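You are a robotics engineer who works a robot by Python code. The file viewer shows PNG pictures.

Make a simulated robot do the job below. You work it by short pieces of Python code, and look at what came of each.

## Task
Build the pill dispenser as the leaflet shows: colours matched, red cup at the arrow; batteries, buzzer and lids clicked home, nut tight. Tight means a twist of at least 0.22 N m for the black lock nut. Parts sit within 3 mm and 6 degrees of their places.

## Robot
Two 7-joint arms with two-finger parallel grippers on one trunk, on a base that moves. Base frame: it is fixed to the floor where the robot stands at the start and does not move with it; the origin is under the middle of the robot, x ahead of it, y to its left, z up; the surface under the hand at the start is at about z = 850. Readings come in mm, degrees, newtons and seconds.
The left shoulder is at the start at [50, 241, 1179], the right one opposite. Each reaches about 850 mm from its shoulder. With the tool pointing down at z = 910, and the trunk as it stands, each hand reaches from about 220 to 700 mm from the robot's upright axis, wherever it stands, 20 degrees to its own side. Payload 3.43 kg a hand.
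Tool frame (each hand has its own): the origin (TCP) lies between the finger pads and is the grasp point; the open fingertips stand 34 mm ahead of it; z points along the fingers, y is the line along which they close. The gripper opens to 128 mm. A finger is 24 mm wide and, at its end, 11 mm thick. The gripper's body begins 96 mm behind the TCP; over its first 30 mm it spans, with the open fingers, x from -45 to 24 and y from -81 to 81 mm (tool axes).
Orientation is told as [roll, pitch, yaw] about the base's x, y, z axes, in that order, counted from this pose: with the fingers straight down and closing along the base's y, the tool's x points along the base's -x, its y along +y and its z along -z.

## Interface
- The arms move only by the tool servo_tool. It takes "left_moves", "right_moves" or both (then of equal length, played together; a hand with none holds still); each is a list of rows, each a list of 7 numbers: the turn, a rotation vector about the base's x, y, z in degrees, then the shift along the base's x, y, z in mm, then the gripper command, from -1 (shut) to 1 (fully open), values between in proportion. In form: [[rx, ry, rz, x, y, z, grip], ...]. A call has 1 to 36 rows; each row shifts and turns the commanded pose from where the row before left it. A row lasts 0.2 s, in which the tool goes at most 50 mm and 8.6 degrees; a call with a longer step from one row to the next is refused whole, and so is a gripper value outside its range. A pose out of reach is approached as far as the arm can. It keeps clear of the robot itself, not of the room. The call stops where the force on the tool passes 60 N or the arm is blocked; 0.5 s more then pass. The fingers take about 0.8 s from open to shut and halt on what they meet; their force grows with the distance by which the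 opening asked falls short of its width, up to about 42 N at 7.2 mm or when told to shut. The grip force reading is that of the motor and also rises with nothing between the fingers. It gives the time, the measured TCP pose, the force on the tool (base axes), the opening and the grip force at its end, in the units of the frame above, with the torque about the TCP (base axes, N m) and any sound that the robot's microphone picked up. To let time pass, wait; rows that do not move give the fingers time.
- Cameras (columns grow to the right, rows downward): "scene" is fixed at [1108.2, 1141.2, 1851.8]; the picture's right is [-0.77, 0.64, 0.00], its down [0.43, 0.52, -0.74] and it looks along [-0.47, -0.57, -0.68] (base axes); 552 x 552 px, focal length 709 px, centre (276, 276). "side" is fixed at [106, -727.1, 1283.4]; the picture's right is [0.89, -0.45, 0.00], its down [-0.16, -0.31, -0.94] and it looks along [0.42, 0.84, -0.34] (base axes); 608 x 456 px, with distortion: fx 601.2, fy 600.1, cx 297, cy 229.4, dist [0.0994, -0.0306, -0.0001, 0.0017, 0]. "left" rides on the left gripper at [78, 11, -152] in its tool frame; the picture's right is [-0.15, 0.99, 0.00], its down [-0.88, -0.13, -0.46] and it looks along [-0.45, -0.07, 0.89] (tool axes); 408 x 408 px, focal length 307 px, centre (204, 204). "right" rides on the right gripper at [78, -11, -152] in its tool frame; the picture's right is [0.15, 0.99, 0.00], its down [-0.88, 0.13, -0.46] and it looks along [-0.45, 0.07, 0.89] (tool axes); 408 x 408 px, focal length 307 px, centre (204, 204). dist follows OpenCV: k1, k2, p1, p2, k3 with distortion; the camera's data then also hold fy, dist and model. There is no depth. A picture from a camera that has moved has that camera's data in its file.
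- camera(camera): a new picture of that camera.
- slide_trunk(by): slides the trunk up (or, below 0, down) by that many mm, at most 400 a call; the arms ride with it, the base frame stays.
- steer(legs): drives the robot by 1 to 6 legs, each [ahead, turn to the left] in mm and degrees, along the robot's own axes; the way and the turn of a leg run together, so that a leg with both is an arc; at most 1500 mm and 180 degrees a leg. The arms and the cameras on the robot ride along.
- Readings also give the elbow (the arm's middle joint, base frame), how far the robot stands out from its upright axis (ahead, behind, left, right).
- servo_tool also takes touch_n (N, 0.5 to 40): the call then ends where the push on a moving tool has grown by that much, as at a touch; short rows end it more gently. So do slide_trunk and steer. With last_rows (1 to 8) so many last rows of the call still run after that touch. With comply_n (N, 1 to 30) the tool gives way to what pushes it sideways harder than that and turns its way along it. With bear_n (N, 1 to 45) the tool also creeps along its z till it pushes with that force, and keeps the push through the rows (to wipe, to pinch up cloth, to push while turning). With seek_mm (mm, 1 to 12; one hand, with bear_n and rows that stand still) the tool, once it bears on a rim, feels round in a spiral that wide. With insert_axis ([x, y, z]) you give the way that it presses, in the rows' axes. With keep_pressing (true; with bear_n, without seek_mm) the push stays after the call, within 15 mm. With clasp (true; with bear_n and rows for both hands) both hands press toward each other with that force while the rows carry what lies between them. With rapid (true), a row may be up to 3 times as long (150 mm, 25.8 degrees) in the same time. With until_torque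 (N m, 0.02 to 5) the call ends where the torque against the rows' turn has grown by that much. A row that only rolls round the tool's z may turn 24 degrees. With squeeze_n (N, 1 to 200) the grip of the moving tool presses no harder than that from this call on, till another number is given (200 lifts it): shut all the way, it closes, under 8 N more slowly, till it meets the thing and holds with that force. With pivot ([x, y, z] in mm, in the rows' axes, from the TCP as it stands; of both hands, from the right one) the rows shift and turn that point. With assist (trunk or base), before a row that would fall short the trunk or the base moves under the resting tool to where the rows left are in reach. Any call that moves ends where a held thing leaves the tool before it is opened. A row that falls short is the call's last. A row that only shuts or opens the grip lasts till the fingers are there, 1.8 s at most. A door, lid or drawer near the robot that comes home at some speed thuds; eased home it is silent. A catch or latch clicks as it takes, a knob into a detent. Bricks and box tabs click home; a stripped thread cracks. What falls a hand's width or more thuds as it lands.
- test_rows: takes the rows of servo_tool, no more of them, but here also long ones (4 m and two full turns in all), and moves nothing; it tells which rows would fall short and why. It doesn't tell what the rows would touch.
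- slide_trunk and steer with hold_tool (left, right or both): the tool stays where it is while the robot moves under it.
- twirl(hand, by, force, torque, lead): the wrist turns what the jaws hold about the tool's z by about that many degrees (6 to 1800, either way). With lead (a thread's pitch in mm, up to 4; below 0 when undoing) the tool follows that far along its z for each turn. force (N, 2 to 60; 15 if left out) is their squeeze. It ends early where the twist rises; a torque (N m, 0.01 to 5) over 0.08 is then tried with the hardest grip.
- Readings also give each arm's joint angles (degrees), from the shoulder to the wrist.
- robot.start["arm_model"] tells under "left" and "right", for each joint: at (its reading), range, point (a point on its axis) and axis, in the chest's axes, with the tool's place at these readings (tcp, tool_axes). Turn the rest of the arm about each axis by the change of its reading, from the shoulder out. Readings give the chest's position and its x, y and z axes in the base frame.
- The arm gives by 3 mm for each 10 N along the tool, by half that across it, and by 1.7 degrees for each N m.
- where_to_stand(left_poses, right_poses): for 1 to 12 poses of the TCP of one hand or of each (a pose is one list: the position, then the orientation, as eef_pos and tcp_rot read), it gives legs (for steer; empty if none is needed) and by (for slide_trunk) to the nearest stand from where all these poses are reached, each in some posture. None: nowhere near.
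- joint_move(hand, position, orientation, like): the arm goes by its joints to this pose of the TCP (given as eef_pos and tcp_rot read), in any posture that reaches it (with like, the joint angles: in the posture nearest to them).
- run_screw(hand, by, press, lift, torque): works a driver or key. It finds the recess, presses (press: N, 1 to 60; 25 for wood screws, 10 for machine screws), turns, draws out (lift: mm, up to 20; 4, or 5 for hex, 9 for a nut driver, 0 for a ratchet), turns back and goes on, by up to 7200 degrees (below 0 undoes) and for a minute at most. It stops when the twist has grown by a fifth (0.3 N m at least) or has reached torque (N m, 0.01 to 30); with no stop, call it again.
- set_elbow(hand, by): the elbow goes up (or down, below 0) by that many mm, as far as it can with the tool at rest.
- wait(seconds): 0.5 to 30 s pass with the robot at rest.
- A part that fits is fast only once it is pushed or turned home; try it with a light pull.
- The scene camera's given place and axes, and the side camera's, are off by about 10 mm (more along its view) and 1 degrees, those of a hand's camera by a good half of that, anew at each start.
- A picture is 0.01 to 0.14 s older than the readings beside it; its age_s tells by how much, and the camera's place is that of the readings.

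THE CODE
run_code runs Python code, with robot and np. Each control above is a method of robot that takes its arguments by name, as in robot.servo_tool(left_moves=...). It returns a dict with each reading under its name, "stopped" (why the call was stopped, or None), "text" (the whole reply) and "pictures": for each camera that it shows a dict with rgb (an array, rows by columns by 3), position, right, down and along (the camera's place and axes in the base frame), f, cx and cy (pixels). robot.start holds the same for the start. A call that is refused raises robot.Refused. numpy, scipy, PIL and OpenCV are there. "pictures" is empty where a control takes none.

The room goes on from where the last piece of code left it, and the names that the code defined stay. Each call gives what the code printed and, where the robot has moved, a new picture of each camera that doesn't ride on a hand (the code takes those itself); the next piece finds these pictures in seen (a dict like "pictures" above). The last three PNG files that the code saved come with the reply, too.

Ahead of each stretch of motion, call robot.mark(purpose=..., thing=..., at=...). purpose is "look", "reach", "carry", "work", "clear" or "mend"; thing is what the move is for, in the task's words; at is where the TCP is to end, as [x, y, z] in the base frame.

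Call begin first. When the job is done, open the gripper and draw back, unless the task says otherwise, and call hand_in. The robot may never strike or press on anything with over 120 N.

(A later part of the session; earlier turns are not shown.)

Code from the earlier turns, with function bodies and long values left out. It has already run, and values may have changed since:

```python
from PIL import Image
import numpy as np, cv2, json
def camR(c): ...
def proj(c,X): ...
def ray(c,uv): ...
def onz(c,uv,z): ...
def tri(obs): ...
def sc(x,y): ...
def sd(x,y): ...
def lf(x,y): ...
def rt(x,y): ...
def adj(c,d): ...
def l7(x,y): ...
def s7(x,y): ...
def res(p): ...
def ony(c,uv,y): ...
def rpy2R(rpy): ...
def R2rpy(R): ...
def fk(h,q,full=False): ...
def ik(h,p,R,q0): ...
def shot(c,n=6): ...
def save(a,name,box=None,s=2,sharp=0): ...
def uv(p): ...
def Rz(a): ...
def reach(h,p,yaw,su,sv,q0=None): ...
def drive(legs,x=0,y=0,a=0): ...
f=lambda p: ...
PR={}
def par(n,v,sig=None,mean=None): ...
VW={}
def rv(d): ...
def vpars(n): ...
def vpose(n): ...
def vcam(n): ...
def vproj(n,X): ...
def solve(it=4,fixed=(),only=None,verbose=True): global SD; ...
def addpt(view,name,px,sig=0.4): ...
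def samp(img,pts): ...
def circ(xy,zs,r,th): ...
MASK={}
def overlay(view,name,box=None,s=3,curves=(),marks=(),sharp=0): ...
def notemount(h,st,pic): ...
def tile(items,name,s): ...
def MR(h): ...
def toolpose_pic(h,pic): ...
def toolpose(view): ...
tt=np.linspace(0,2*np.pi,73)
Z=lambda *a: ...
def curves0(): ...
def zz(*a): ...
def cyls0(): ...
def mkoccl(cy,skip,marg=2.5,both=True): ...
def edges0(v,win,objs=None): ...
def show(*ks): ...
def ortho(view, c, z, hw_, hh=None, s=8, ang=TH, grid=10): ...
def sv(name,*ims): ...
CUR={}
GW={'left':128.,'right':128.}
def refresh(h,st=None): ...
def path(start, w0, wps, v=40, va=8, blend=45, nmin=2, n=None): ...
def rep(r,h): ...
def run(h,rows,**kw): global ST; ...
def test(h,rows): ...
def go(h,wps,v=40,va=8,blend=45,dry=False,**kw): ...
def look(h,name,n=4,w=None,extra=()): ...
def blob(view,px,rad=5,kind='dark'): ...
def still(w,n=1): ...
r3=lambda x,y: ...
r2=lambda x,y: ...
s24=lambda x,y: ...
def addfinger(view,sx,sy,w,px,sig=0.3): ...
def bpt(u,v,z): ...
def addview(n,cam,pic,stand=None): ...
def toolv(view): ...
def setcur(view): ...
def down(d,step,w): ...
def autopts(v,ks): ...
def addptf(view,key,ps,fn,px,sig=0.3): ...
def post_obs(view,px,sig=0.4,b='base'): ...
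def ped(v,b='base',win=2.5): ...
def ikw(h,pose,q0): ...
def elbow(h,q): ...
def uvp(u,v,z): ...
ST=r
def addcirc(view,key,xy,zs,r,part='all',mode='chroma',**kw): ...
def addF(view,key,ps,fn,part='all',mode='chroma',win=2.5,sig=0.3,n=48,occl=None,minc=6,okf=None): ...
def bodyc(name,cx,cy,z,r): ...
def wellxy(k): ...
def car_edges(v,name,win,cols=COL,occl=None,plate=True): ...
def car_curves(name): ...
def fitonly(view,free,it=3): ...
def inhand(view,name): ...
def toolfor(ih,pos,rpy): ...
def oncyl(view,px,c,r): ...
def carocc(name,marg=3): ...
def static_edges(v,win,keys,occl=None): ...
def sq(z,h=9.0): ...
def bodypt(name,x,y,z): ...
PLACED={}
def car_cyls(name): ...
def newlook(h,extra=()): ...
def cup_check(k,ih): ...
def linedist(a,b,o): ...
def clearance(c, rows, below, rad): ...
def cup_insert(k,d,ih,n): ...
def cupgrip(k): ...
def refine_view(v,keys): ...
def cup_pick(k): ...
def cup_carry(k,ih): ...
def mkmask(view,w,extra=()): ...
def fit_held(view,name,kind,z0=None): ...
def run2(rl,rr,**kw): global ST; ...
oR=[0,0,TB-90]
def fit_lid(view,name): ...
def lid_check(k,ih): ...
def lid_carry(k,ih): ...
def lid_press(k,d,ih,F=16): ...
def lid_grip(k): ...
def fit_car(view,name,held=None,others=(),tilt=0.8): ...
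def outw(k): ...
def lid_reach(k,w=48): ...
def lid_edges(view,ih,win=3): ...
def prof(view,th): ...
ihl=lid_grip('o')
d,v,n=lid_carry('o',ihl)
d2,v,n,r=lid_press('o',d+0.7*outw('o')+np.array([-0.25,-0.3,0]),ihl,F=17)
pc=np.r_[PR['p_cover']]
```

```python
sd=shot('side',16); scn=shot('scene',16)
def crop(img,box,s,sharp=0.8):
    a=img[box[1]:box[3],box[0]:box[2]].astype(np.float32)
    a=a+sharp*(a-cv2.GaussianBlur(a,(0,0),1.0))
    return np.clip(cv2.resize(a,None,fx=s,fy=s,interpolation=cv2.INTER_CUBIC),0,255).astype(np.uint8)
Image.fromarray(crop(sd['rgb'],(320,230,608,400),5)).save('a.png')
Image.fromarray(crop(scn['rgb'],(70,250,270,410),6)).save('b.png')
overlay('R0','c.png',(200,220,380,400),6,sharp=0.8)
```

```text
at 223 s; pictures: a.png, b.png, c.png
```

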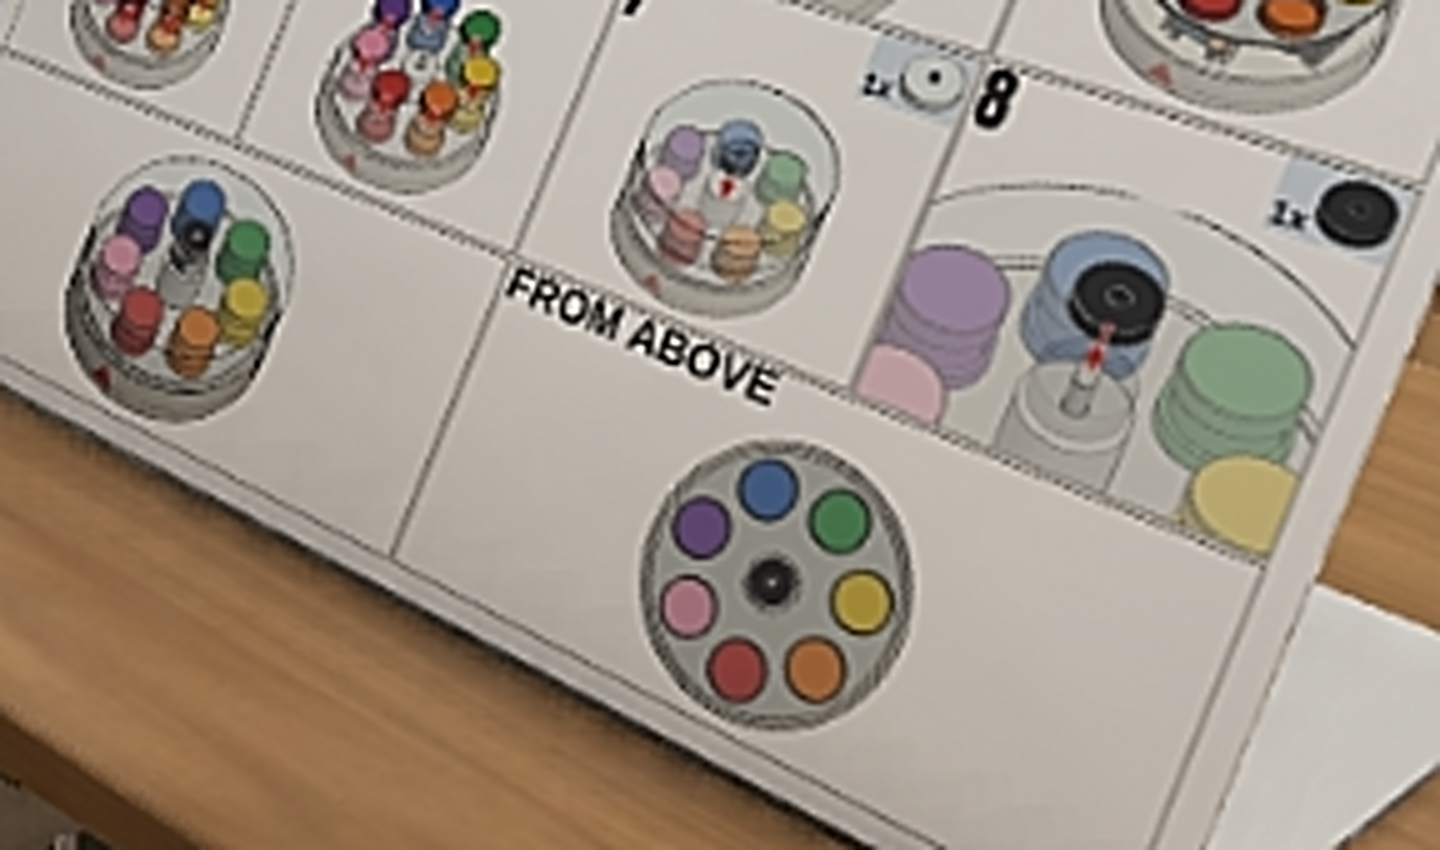

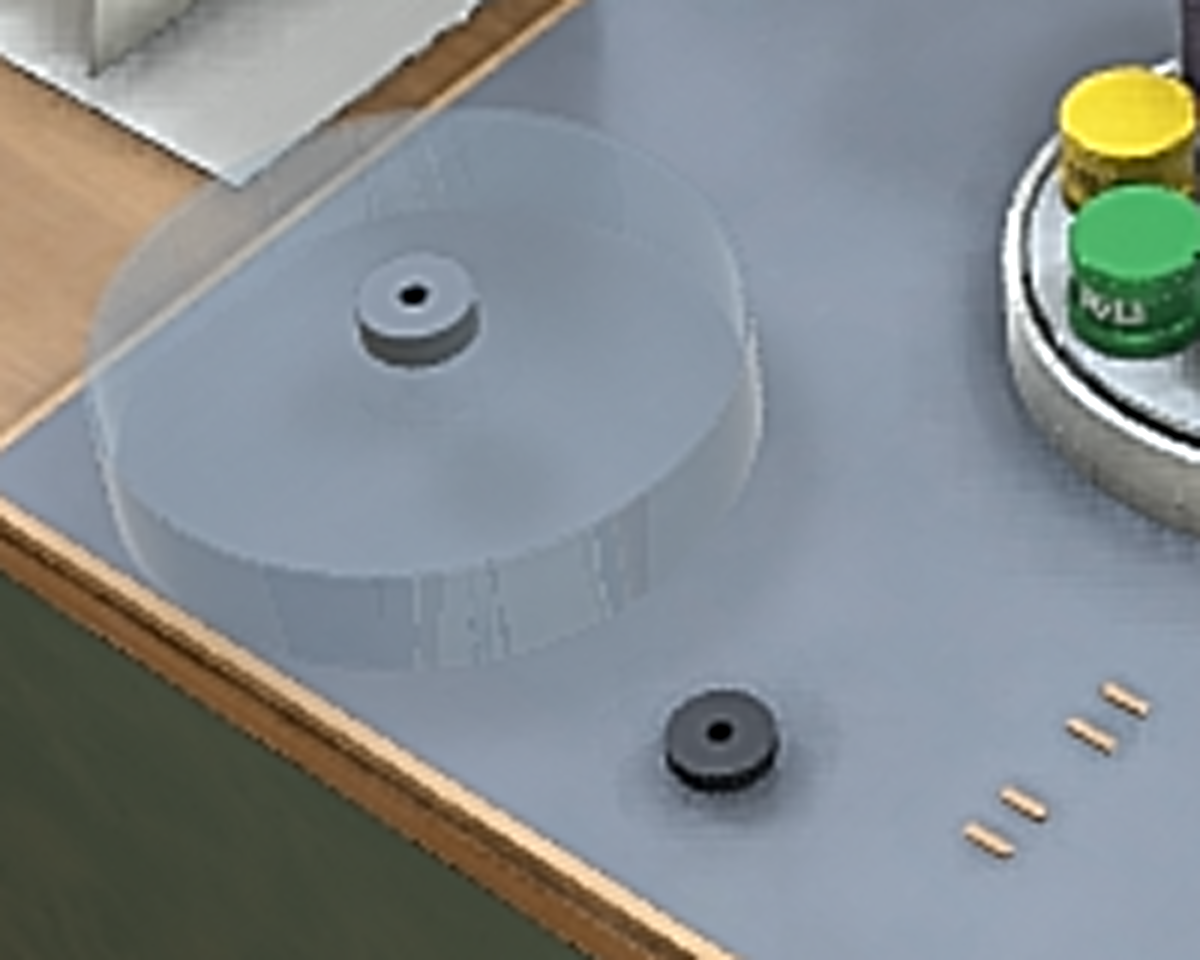

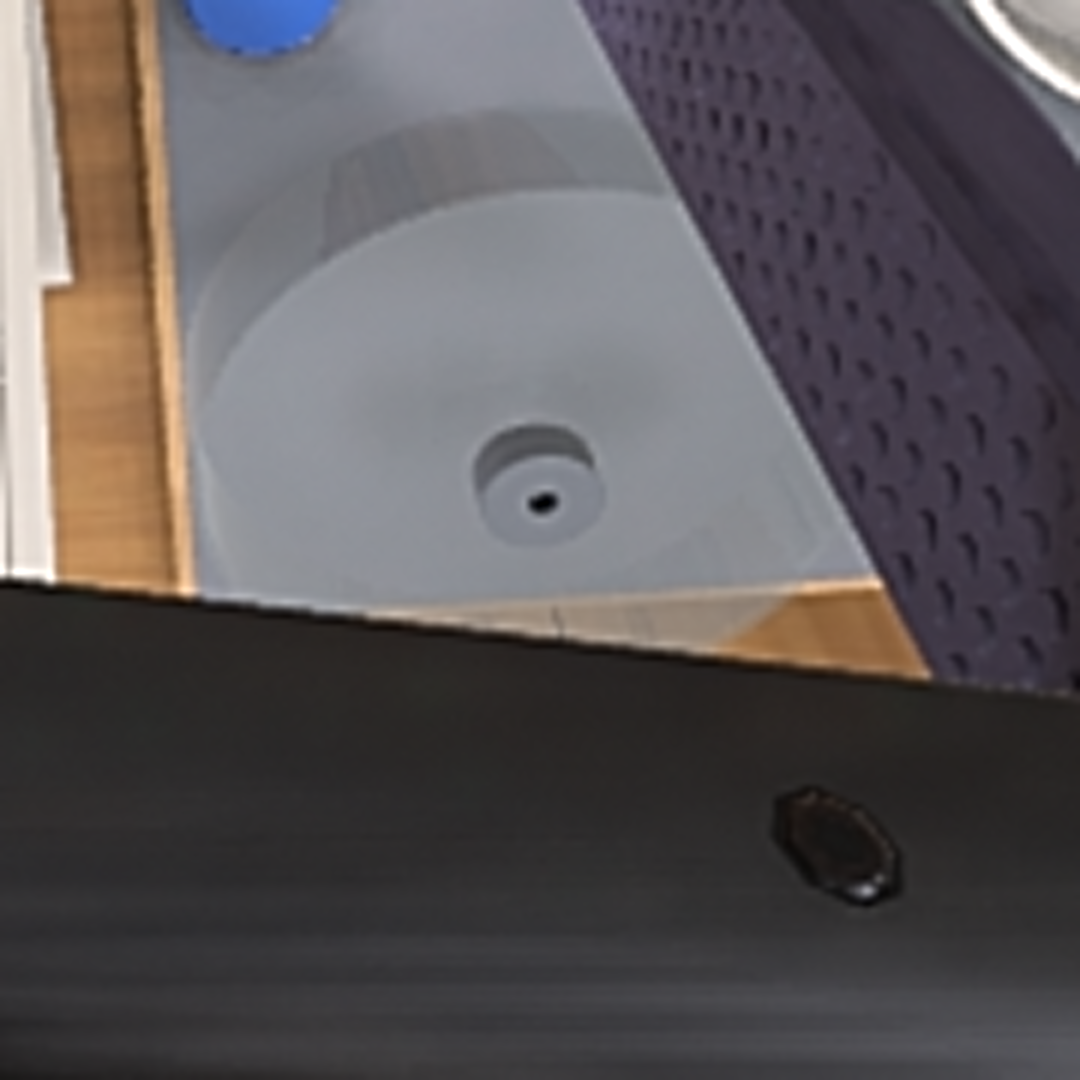

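```python
addview('scene7','scene',scn); addview('side7','side',sd)
print(PR['cam_scene'],VW['scene6']['stand'],VW['scene0']['stand'],VW['R0']['stand'])
# cover hole
o=[(vcam('scene7'),blob('scene7',(139,299),4)),(vcam('R0'),blob('R0',(290,304),4))]
print(tri(o))
pn=np.array([690,403,871.])
for k in VW:
    R,p=vpose(k)
    if (pn-p)@R[:,2]>50:
        q=vproj(k,pn[None])[0]; h,w=VW[k]['pic']['rgb'].shape[:2]
        if 0<q[0]<w and 0<q[1]<h: print(k,q.round(0),np.linalg.norm(pn-p).round(0),p.round(0), (k in MASK and MASK[k][int(q[1]),int(q[0])]))
Image.fromarray(crop(sd['rgb'],(270,170,380,260),10)).save('a.png')
```

```text
[  0.36   0.96   0.6  -11.1   -3.49  -6.54] None None stand0
(array([682.4 , 232.75, 916.01]), [array([-0., -0.]), array([ 0., -0.])])
scene0 [190. 369.] 1303.0 [1118. 1136. 1859.] False
side0 [305. 203.] 1346.0 [ 103. -734. 1289.] 0
L0 [307. 325.] 761.0 [ 116.  249. 1347.] 1
R0 [366. 299.] 724.0 [ 291.   16. 1336.] 1
L1 [ 34. 339.] 837.0 [  28.  597. 1346.] 1
R1 [ 59. 242.] 620.0 [ 282.  458. 1335.] 1
R2 [267. 262.] 302.0 [ 568.  548. 1106.] 1
R3 [283. 311.] 255.0 [ 568.  547. 1043.] 1
R4 [283. 308.] 257.0 [ 567.  546. 1045.] 1
R8 [221. 290.] 255.0 [ 615.  558. 1059.] 0
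R11 [314. 188.] 238.0 [ 583.  459. 1076.] 0
R12 [321. 206.] 216.0 [ 585.  461. 1051.] 0
scene2 [190. 369.] 1303.0 [1118. 1136. 1859.] False
side2 [305. 203.] 1346.0 [ 103. -734. 1289.] False
scene3 [190. 369.] 1303.0 [1118. 1136. 1859.] False
side3 [305. 203.] 1346.0 [ 103. -734. 1289.] False
scene4 [190. 369.] 1303.0 [1118. 1136. 1859.] False
side4 [305. 203.] 1346.0 [ 103. -734. 1289.] False
scene5 [190. 369.] 1303.0 [1118. 1136. 1859.] False
side5 [305. 203.] 1346.0 [ 103. -734. 1289.] False
Lx8 [ 72. 290.] 340.0 [ 456.  317. 1103.] 1
Lx9 [ 66. 305.] 330.0 [ 455.  316. 1086.] 1
scene6 [190. 369.] 1303.0 [1118. 1136. 1859.] False
side6 [305. 203.] 1346.0 [ 103. -734. 1289.] False
Rx41 [382. 257.] 357.0 [ 456.  509. 1119.] 0
Rx42 [392. 264.] 345.0 [ 458.  506. 1104.] 0
scene7 [190. 369.] 1303.0 [1118. 1136. 1859.] False
side7 [305. 203.] 1346.0 [ 103. -734. 1289.] False
at 223 s; pictures: a.png
```

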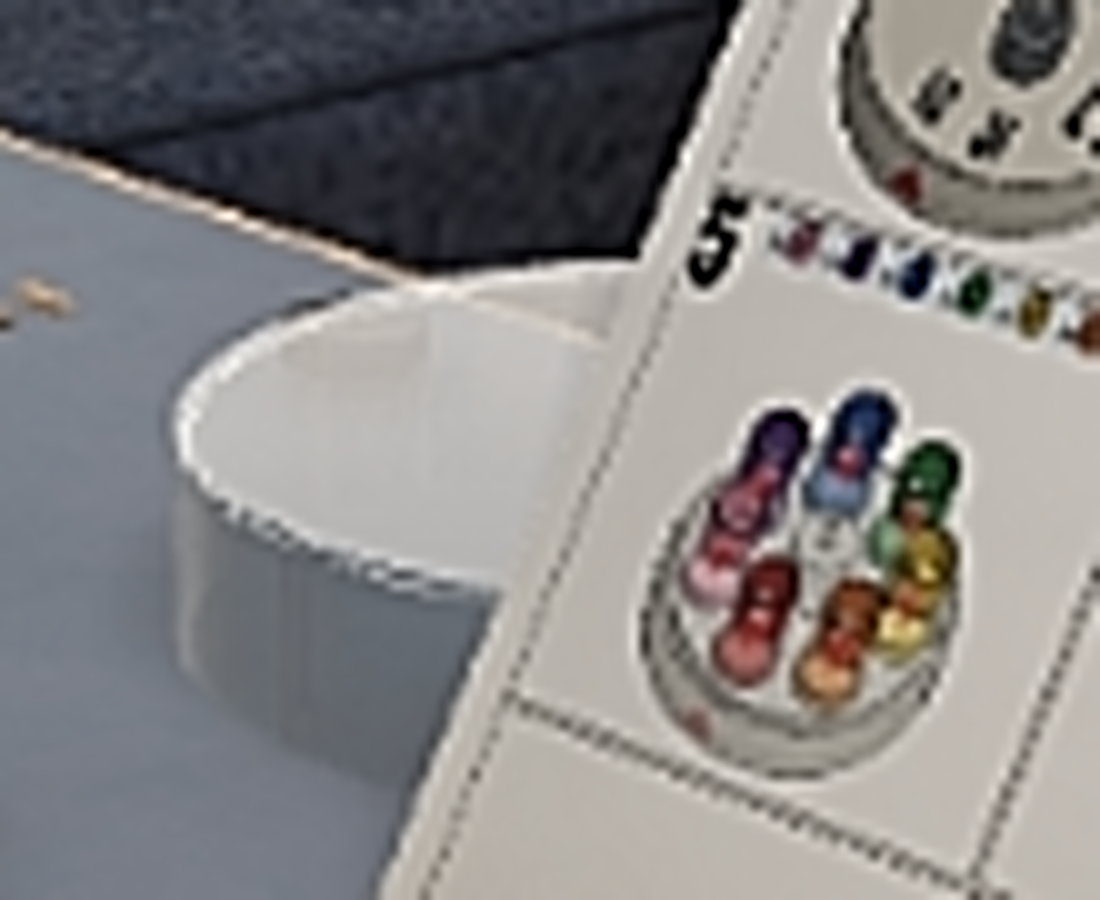

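```python
ims=[]
for k in ['R8','R11','R12','Rx41']:
    q=vproj(k,pn[None])[0]; x,y=int(q[0]),int(q[1]); a=VW[k]['pic']['rgb']
    a=np.pad(a,((50,50),(50,50),(0,0)),mode='edge')
    ims.append(crop(np.clip((a/255)**0.7*255,0,255),(x+10,y+10,x+90,y+90),7,0.5)); print(k,x-40,y-40)
Image.fromarray(np.vstack([np.hstack(ims[:2]),np.hstack(ims[2:])])).save('a.png')
def circ(c,z,r): return np.stack([c[0]+r*np.cos(tt),c[1]+r*np.sin(tt),np.full(len(tt),z)],1)
cc=[682.4,232.75]
cur=[circ(cc,916,19),circ(cc,903,19),circ(cc,903,105.5),circ(cc,859.5,105.5)]
overlay('scene7','b.png',(70,250,220,380),8,cur,sharp=0.8)
overlay('R0','c.png',(220,230,360,350),8,cur,sharp=0.8)
```

```text
R8 181 250
R11 273 147
R12 280 165
Rx41 342 216
at 223 s; pictures: a.png, b.png, c.png
```

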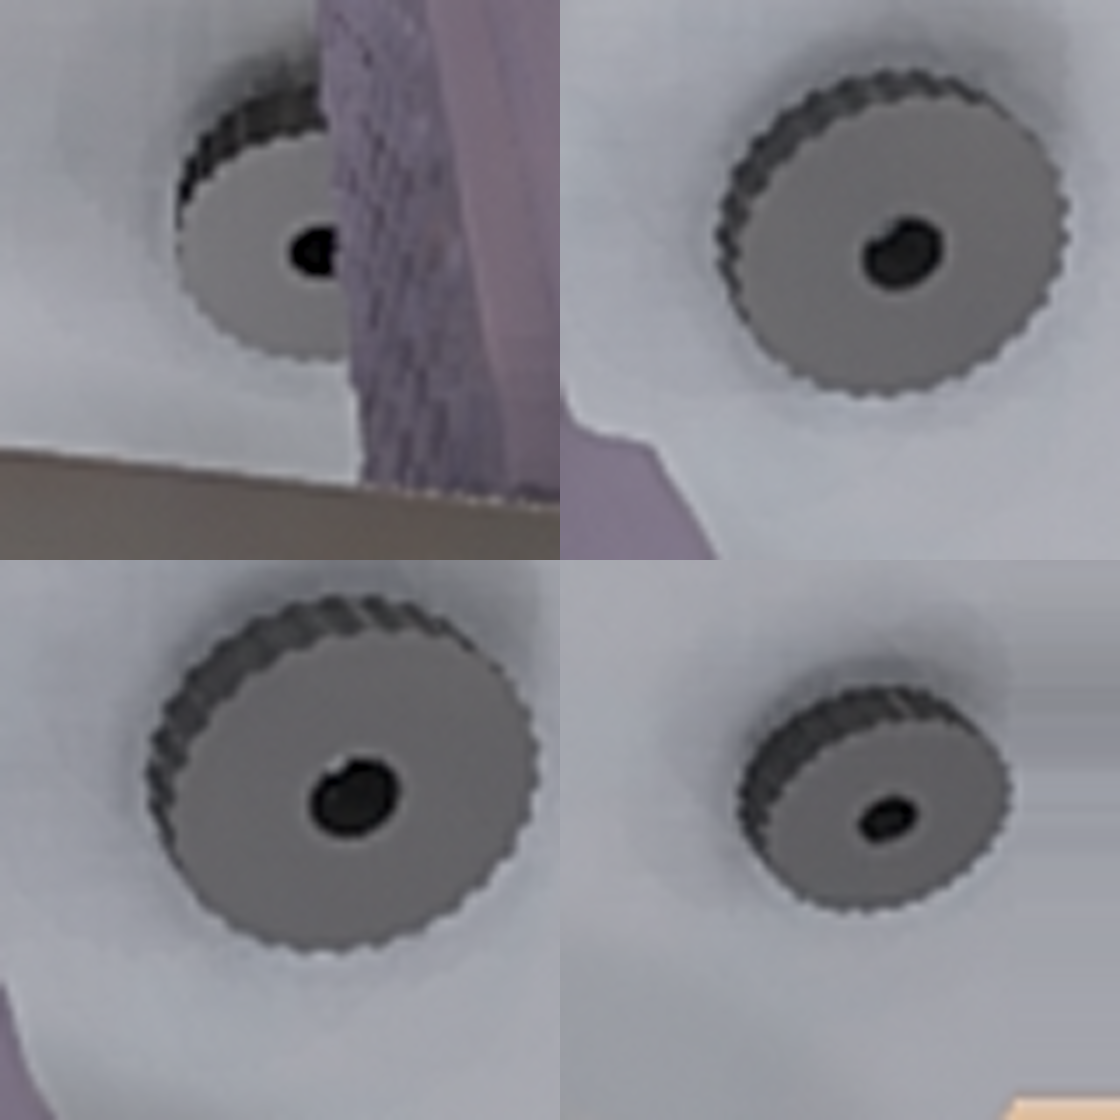

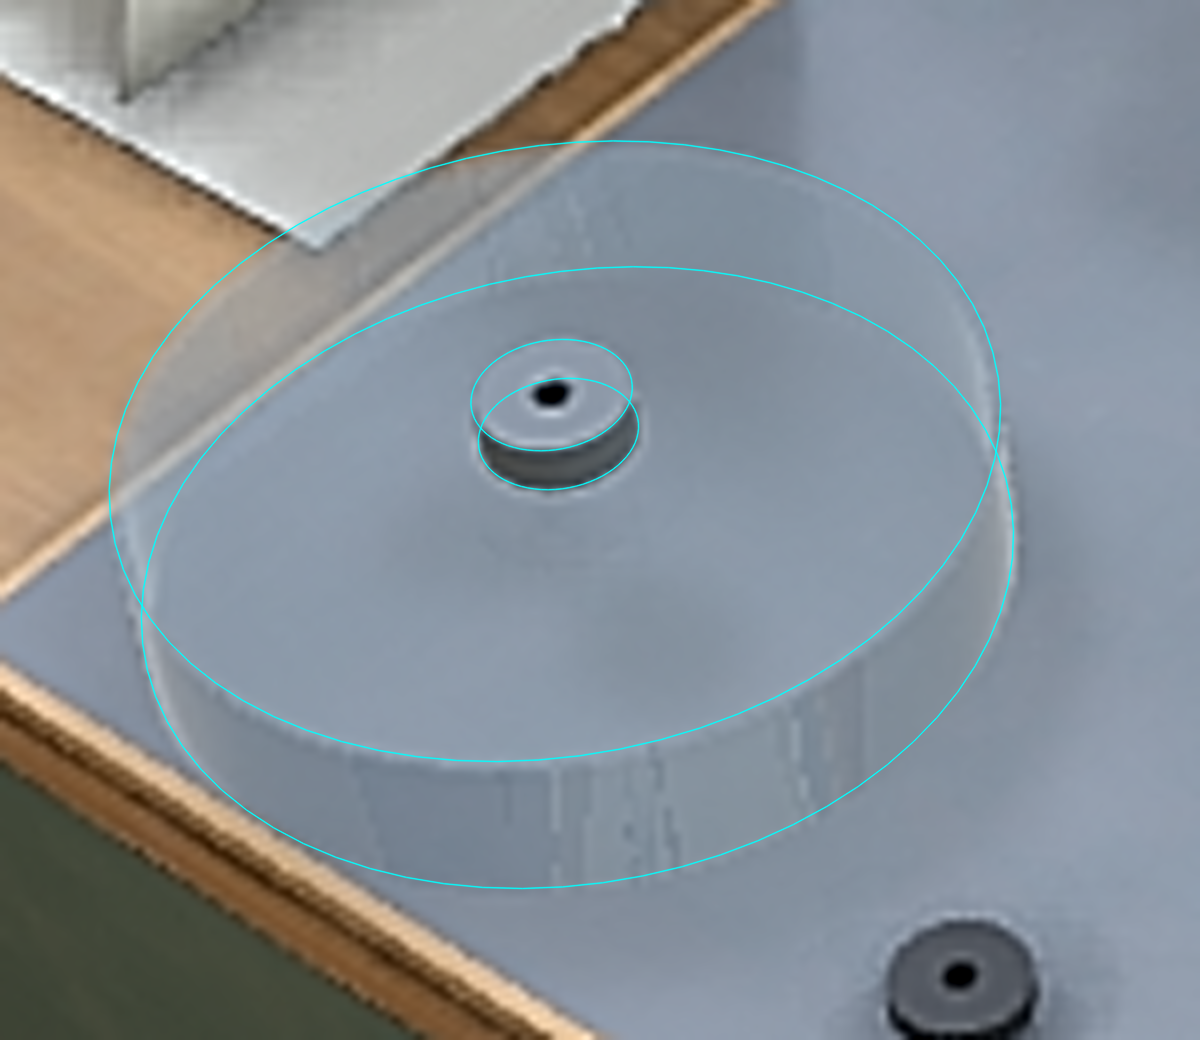

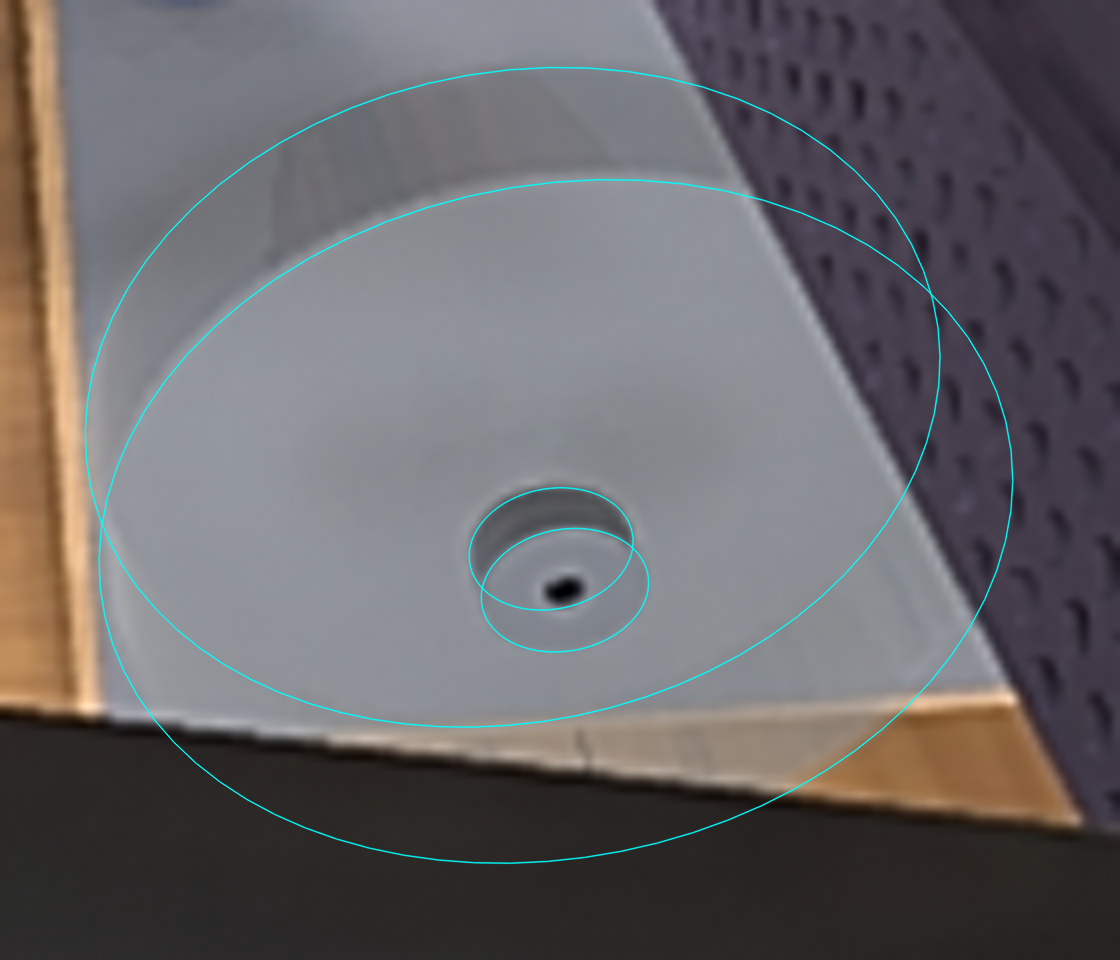

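```python
c=CUR['right'].copy(); g=np.array([682.4,232.7,958.0])
rows=still(48)+path(c,48,[[c[0],c[1],992,*oR,48],[g[0],g[1],992,*oR,58],[*g,*oR,58]],v=40,blend=[16,60])
print(len(rows),clearance(c,rows,34,41),test('right',rows))
print(ikw('right',np.r_[g[0],g[1],936,oR],ST['right_joint angles']))
```

```text
12 23.4 every row is in reach
(array([  99.38,   44.75, -108.12,   68.61,  -79.53,   81.84,  -57.44]), np.float64(0.005667674045525216))
at 223 s; pictures: scene, side
```

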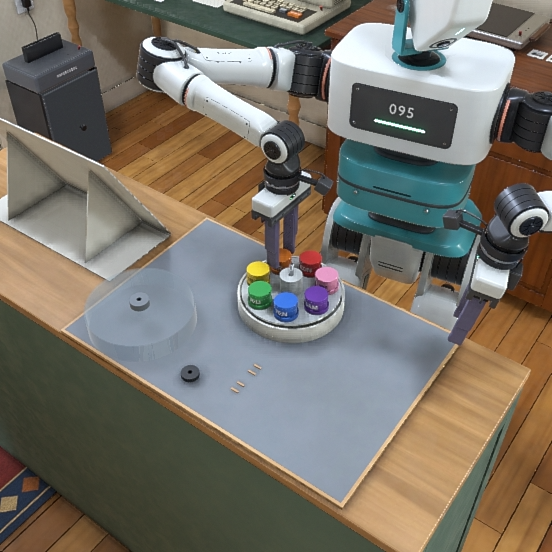

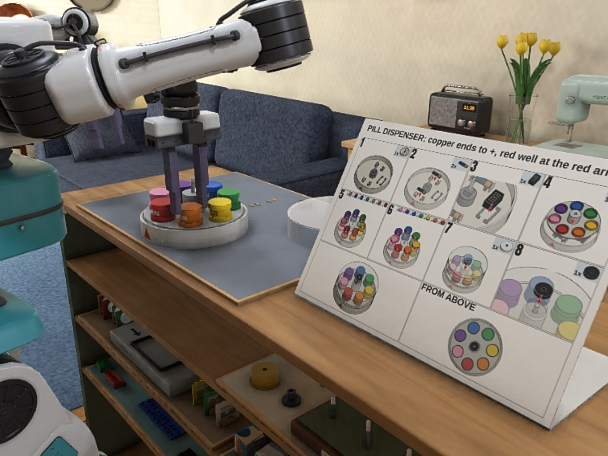

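```python
robot.mark(purpose='reach',thing='clear cover',at=[682.4,232.7,936.0])
r=run('right',rows)
vC1=newlook('right')
cur=[circ(cc,916,19),circ(cc,903,19),circ(cc,903,105.5),circ(cc,859.5,105.5)]
overlay(vC1,'a.png',None,3,cur); overlay(vC1,'b.png',(150,110,260,220),9,cur[:2],sharp=0.5)
```

```text
right t 225.9 cam-tcp [681.38 234.2  954.79   0.     0.03 -76.05] read [680.2, 234.5, 955.0] [0.1, 0.0, -75.9] F [-0.1, -0.1, 0.2] T [0.01, -0.03, -0.03] w 58.2 0.0 q [101.3, 44.9, -106.4, 69.1, -79.6, 85.1, -57.2]
  >> right joints allow a turn about the tool's z of: [230.0, -110.0]
at 226 s; pictures: scene, side, a.png, b.png
```

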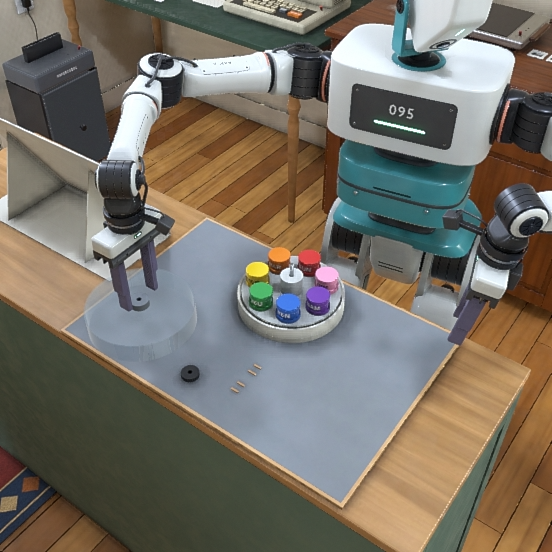

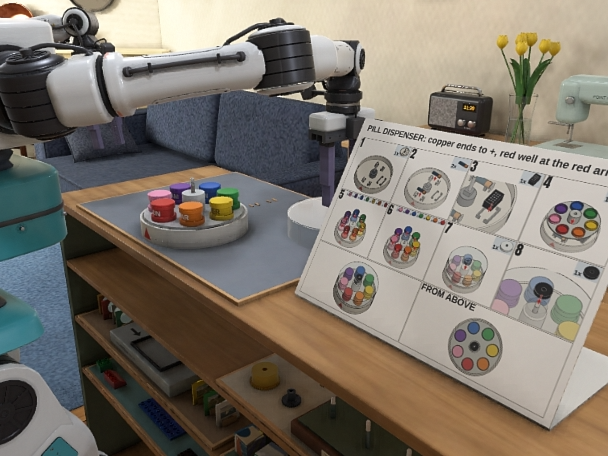

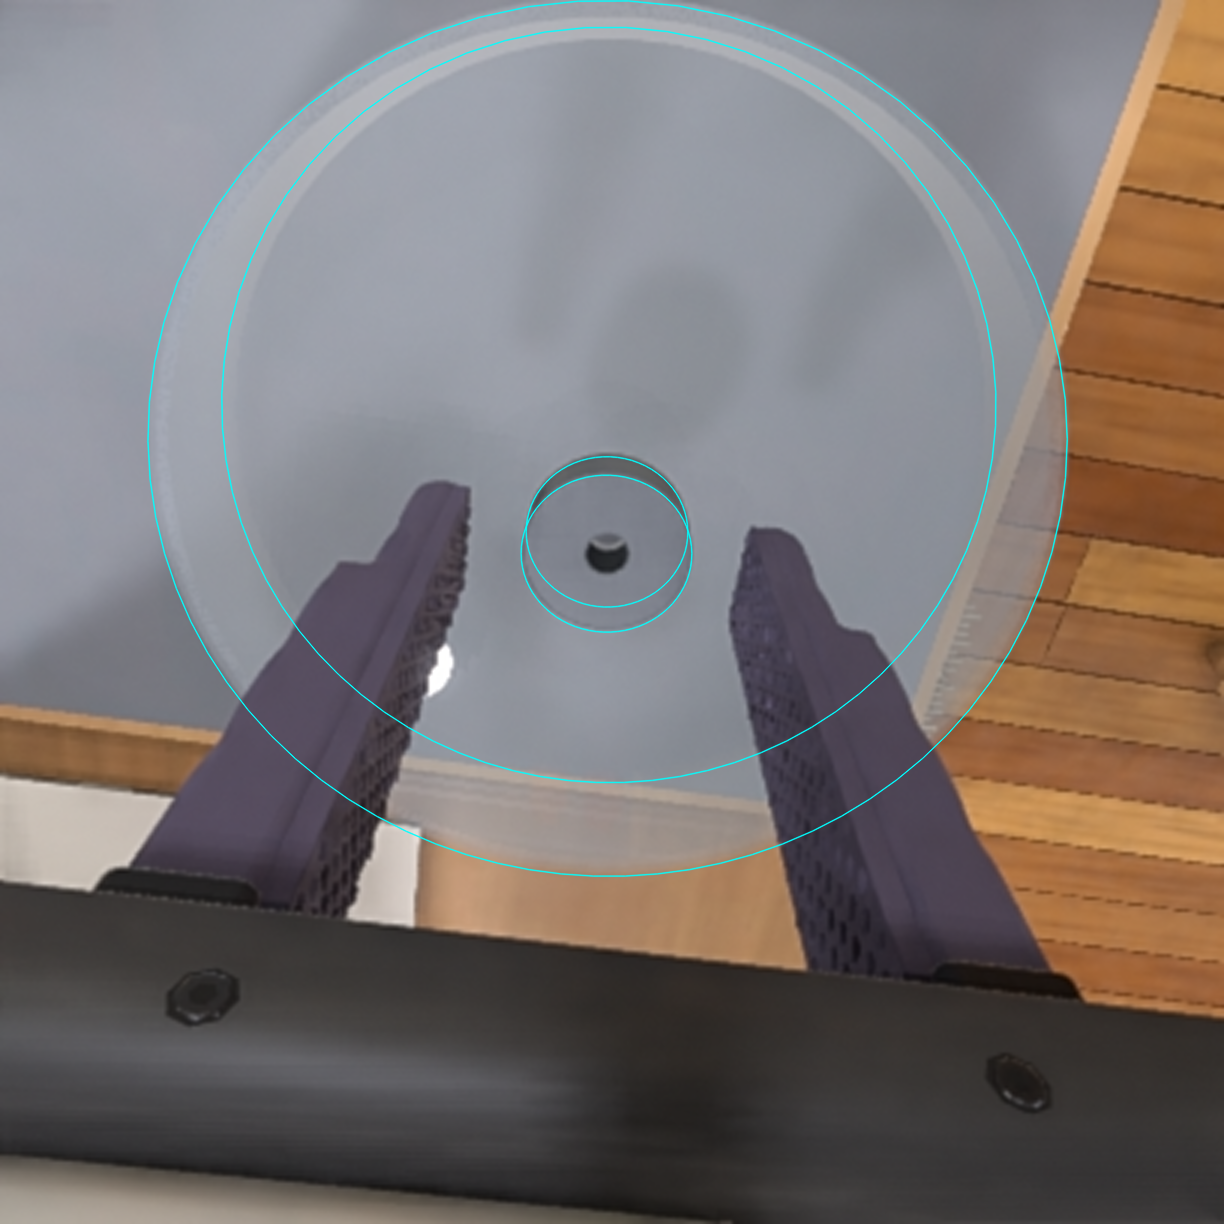

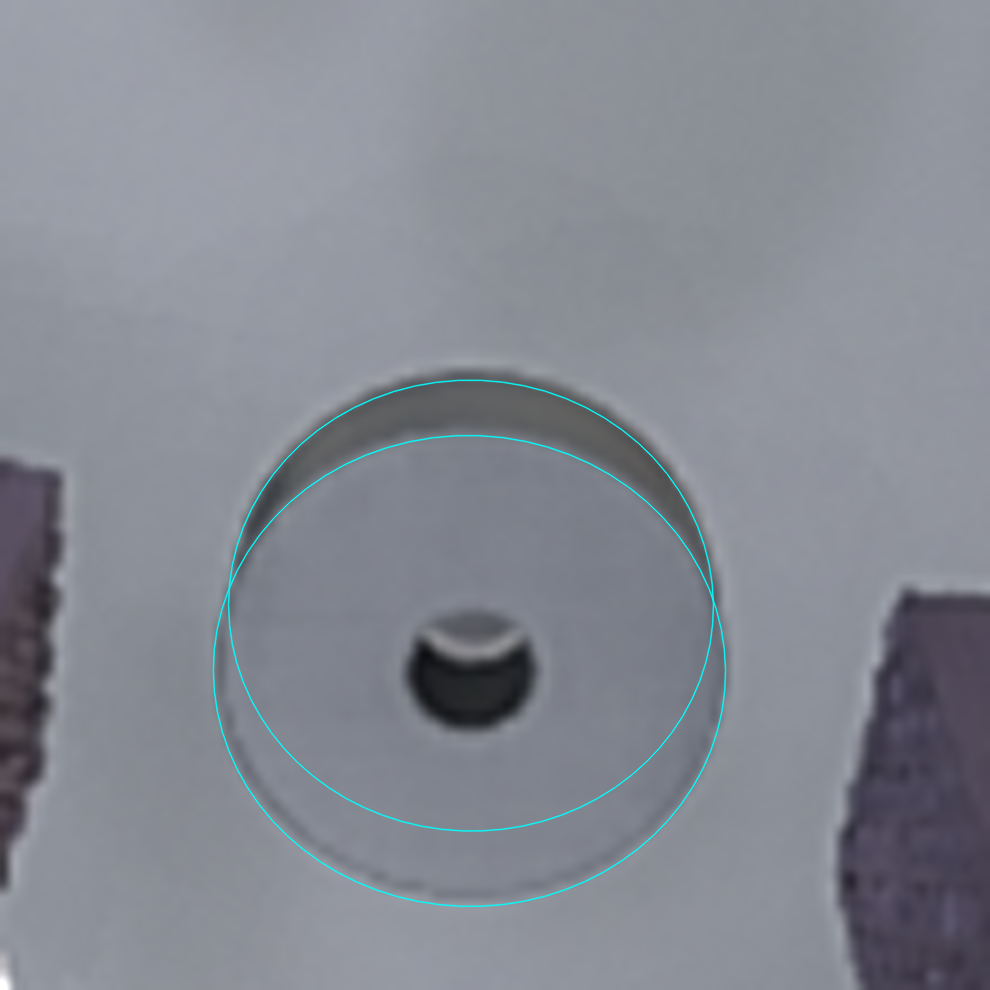

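```python
par('cov',[682.4,232.7,915.7,0,0,0],[3,3,1.0,0.05,0.05,0.01])
par('cv',[19,14,4.9,105.5,42.5,102.5],[1,1.5,0.6,0.4,1.5,1.5]) # r boss, h boss, r hole, r outer, wall height, r inner
def covc(name,zf,rf):
    return lambda th: bodyc(name,0,0,zf(PR['cv']),rf(PR['cv']))(th)
def cov_edges(v,name,win,outer=True,okf=None):
    ps=[name,'cv']; o=[]
    o.append(addF(v,name+'bt',ps,covc(name,lambda c:0,lambda c:c[0]),'near','bright',win=win,n=72,minc=8,okf=lambda px,X:px[:,1]<px[:,1].min()+11))
    o.append(addF(v,name+'bb',ps,covc(name,lambda c:-c[1],lambda c:c[0]),'near','dark',win=win,n=72,minc=8,okf=lambda px,X:px[:,1]<px[:,1].min()+14))
    o.append(addF(v,name+'h',ps,covc(name,lambda c:0,lambda c:c[2]),'all','dark',win=min(win,2),n=36,minc=10,sig=0.2))
    if outer:
        o.append(addF(v,name+'ot',ps,covc(name,lambda c:-c[1],lambda c:c[3]),'all','bright',win=win,n=144,minc=2,sig=0.4,okf=okf))
        o.append(addF(v,name+'ib',ps,covc(name,lambda c:-c[1]-c[4],lambda c:c[5]),'all','dark',win=win,n=144,minc=3,sig=0.4,okf=okf))
    return o
for win in (3,2,2):
    print(cov_edges(vC1,'cov',win))
    solve(3,fixed={n for n in PR if n not in('cov','cv')},only=lambda k:k[0]==vC1)
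print(PR['cov'],PR['cv'],SD)
def cov_curves(name):
    c=PR['cv']; return [bodyc(name,0,0,z,r)(tt) for z,r in((0,c[0]),(-c[1],c[0]),(0,c[2]),(-c[1],c[3]),(-c[1]-c[4],c[5]))]
overlay(vC1,'a.png',None,3,cov_curves('cov')); overlay(vC1,'b.png',(150,130,260,220),9,cov_curves('cov')[:3])
print(CUR['right'])
```

```text
[np.int64(22), np.int64(24), np.int64(35), np.int64(106), np.int64(73)]
rms 1.28 260
[np.int64(22), np.int64(25), np.int64(36), np.int64(98), np.int64(66)]
rms 1.14 247
[np.int64(22), np.int64(25), np.int64(35), np.int64(102), np.int64(61)]
rms 1.15 245
[682.3  233.45 915.69   0.    -0.02  -0.  ] [ 18.67  13.69   4.75 105.51  43.1  102.5 ] {'cov': array([0.11, 0.24, 0.6 , 0.05, 0.05, 0.01]), 'cv': array([0.12, 0.37, 0.05, 0.32, 1.11, 0.37])}
[681.38 234.2  954.79   0.     0.03 -76.05]
at 226 s; pictures: a.png, b.png
```

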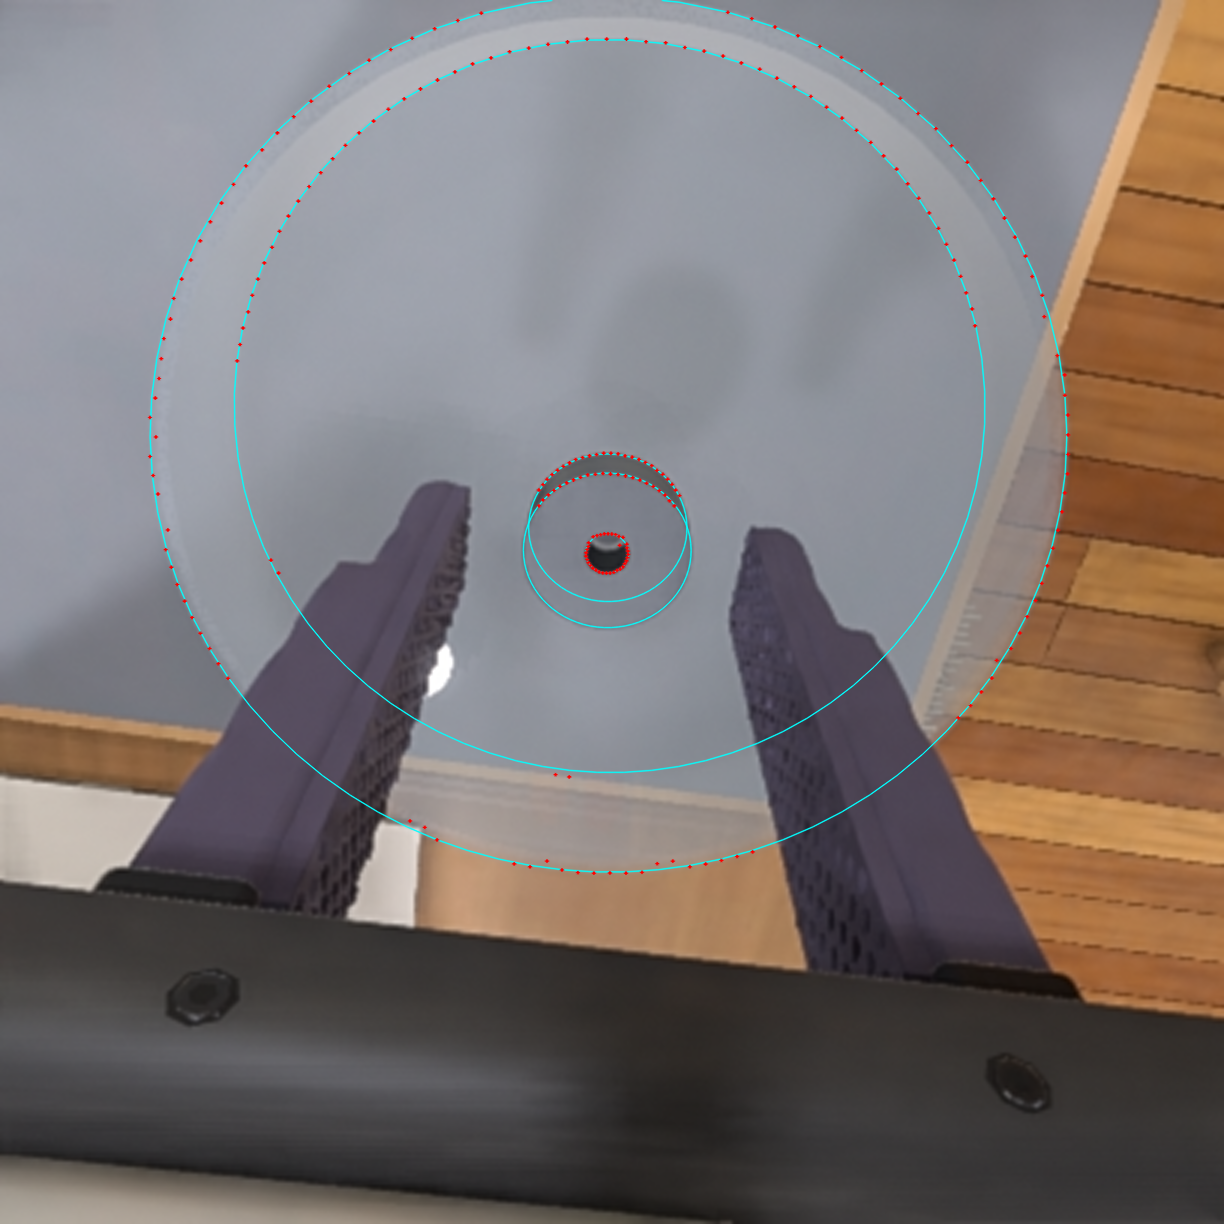

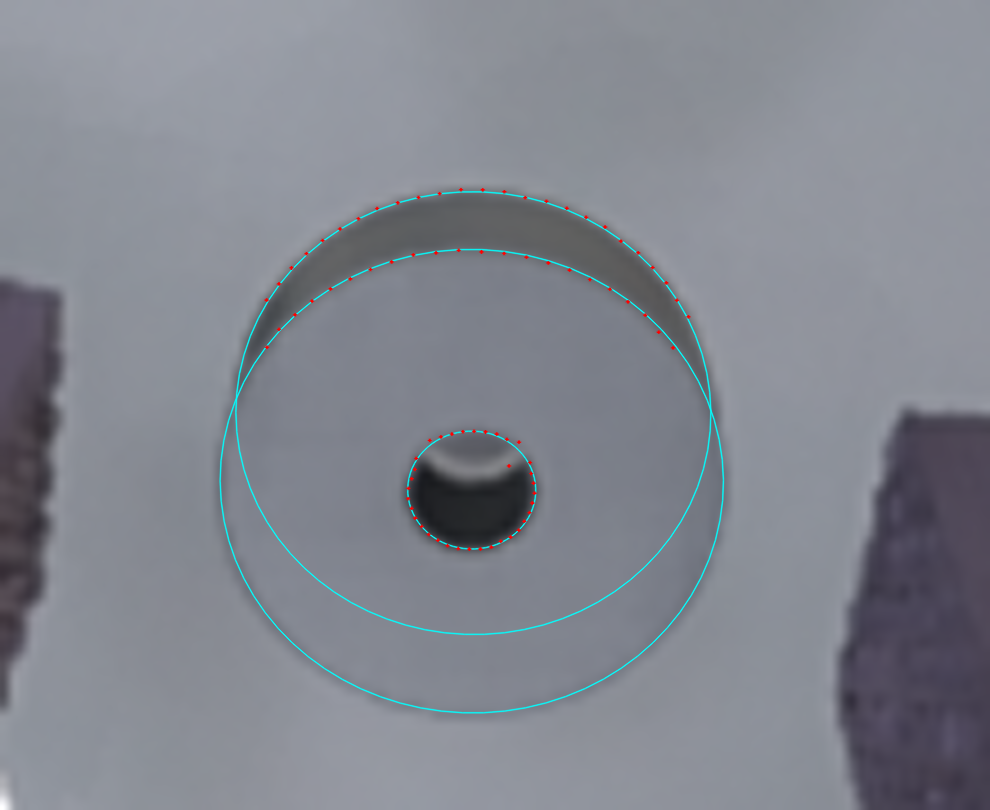

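```python
g=np.r_[PR['cov'][:2],935.8]
rows=path(CUR['right'],GW['right'],[[*g,*oR,46]],v=12)+still(0)
r=run('right',rows,squeeze_n=38)
vC2=newlook('right')
def fit_cov(v,name,init,sig,outer=True,okf=None,wins=(3,2,2)):
    par(name,init,sig)
    for win in wins:
        o=cov_edges(v,name,win,outer,okf)
        solve(3,fixed={n for n in PR if n!=name},only=lambda k:k[0]==v and isinstance(k[1],str) and k[1].startswith(name),verbose=False)
    print(name,o,PR[name],SD[name]); return inhand(v,name)
ihc=fit_cov(vC2,'cov2',PR['cov'],[3,3,1.5,0.5,0.5,0.01]); print(ihc)
overlay(vC2,'a.png',None,3,cov_curves('cov2'))
```

```text
right t 227.4 cam-tcp [682.63 232.81 937.69  -0.07  -0.06 -76.45] read [682.0, 233.5, 936.7] [0.0, 0.0, -76.4] F [1.0, 1.1, 0.1] T [-0.14, -0.1, 0.01] w 37.3 41.3 q [99.8, 44.8, -107.8, 68.9, -79.6, 82.5, -57.0]
  >> right joints allow a turn about the tool's z of: [230.0, -110.0]
cov2 [np.int64(20), np.int64(23), np.int64(34), np.int64(98), np.int64(62)] [682.28 233.27 916.85  -0.12  -0.05   0.  ] [0.06 0.08 0.16 0.11 0.1  0.01]
(array([[-0.23,  0.97,  0.  ],
       [ 0.97,  0.23, -0.  ],
       [-0.  ,  0.  , -1.  ]]), array([ 0.55, -0.2 , 20.85]))
at 227 s; pictures: scene, side, a.png
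```

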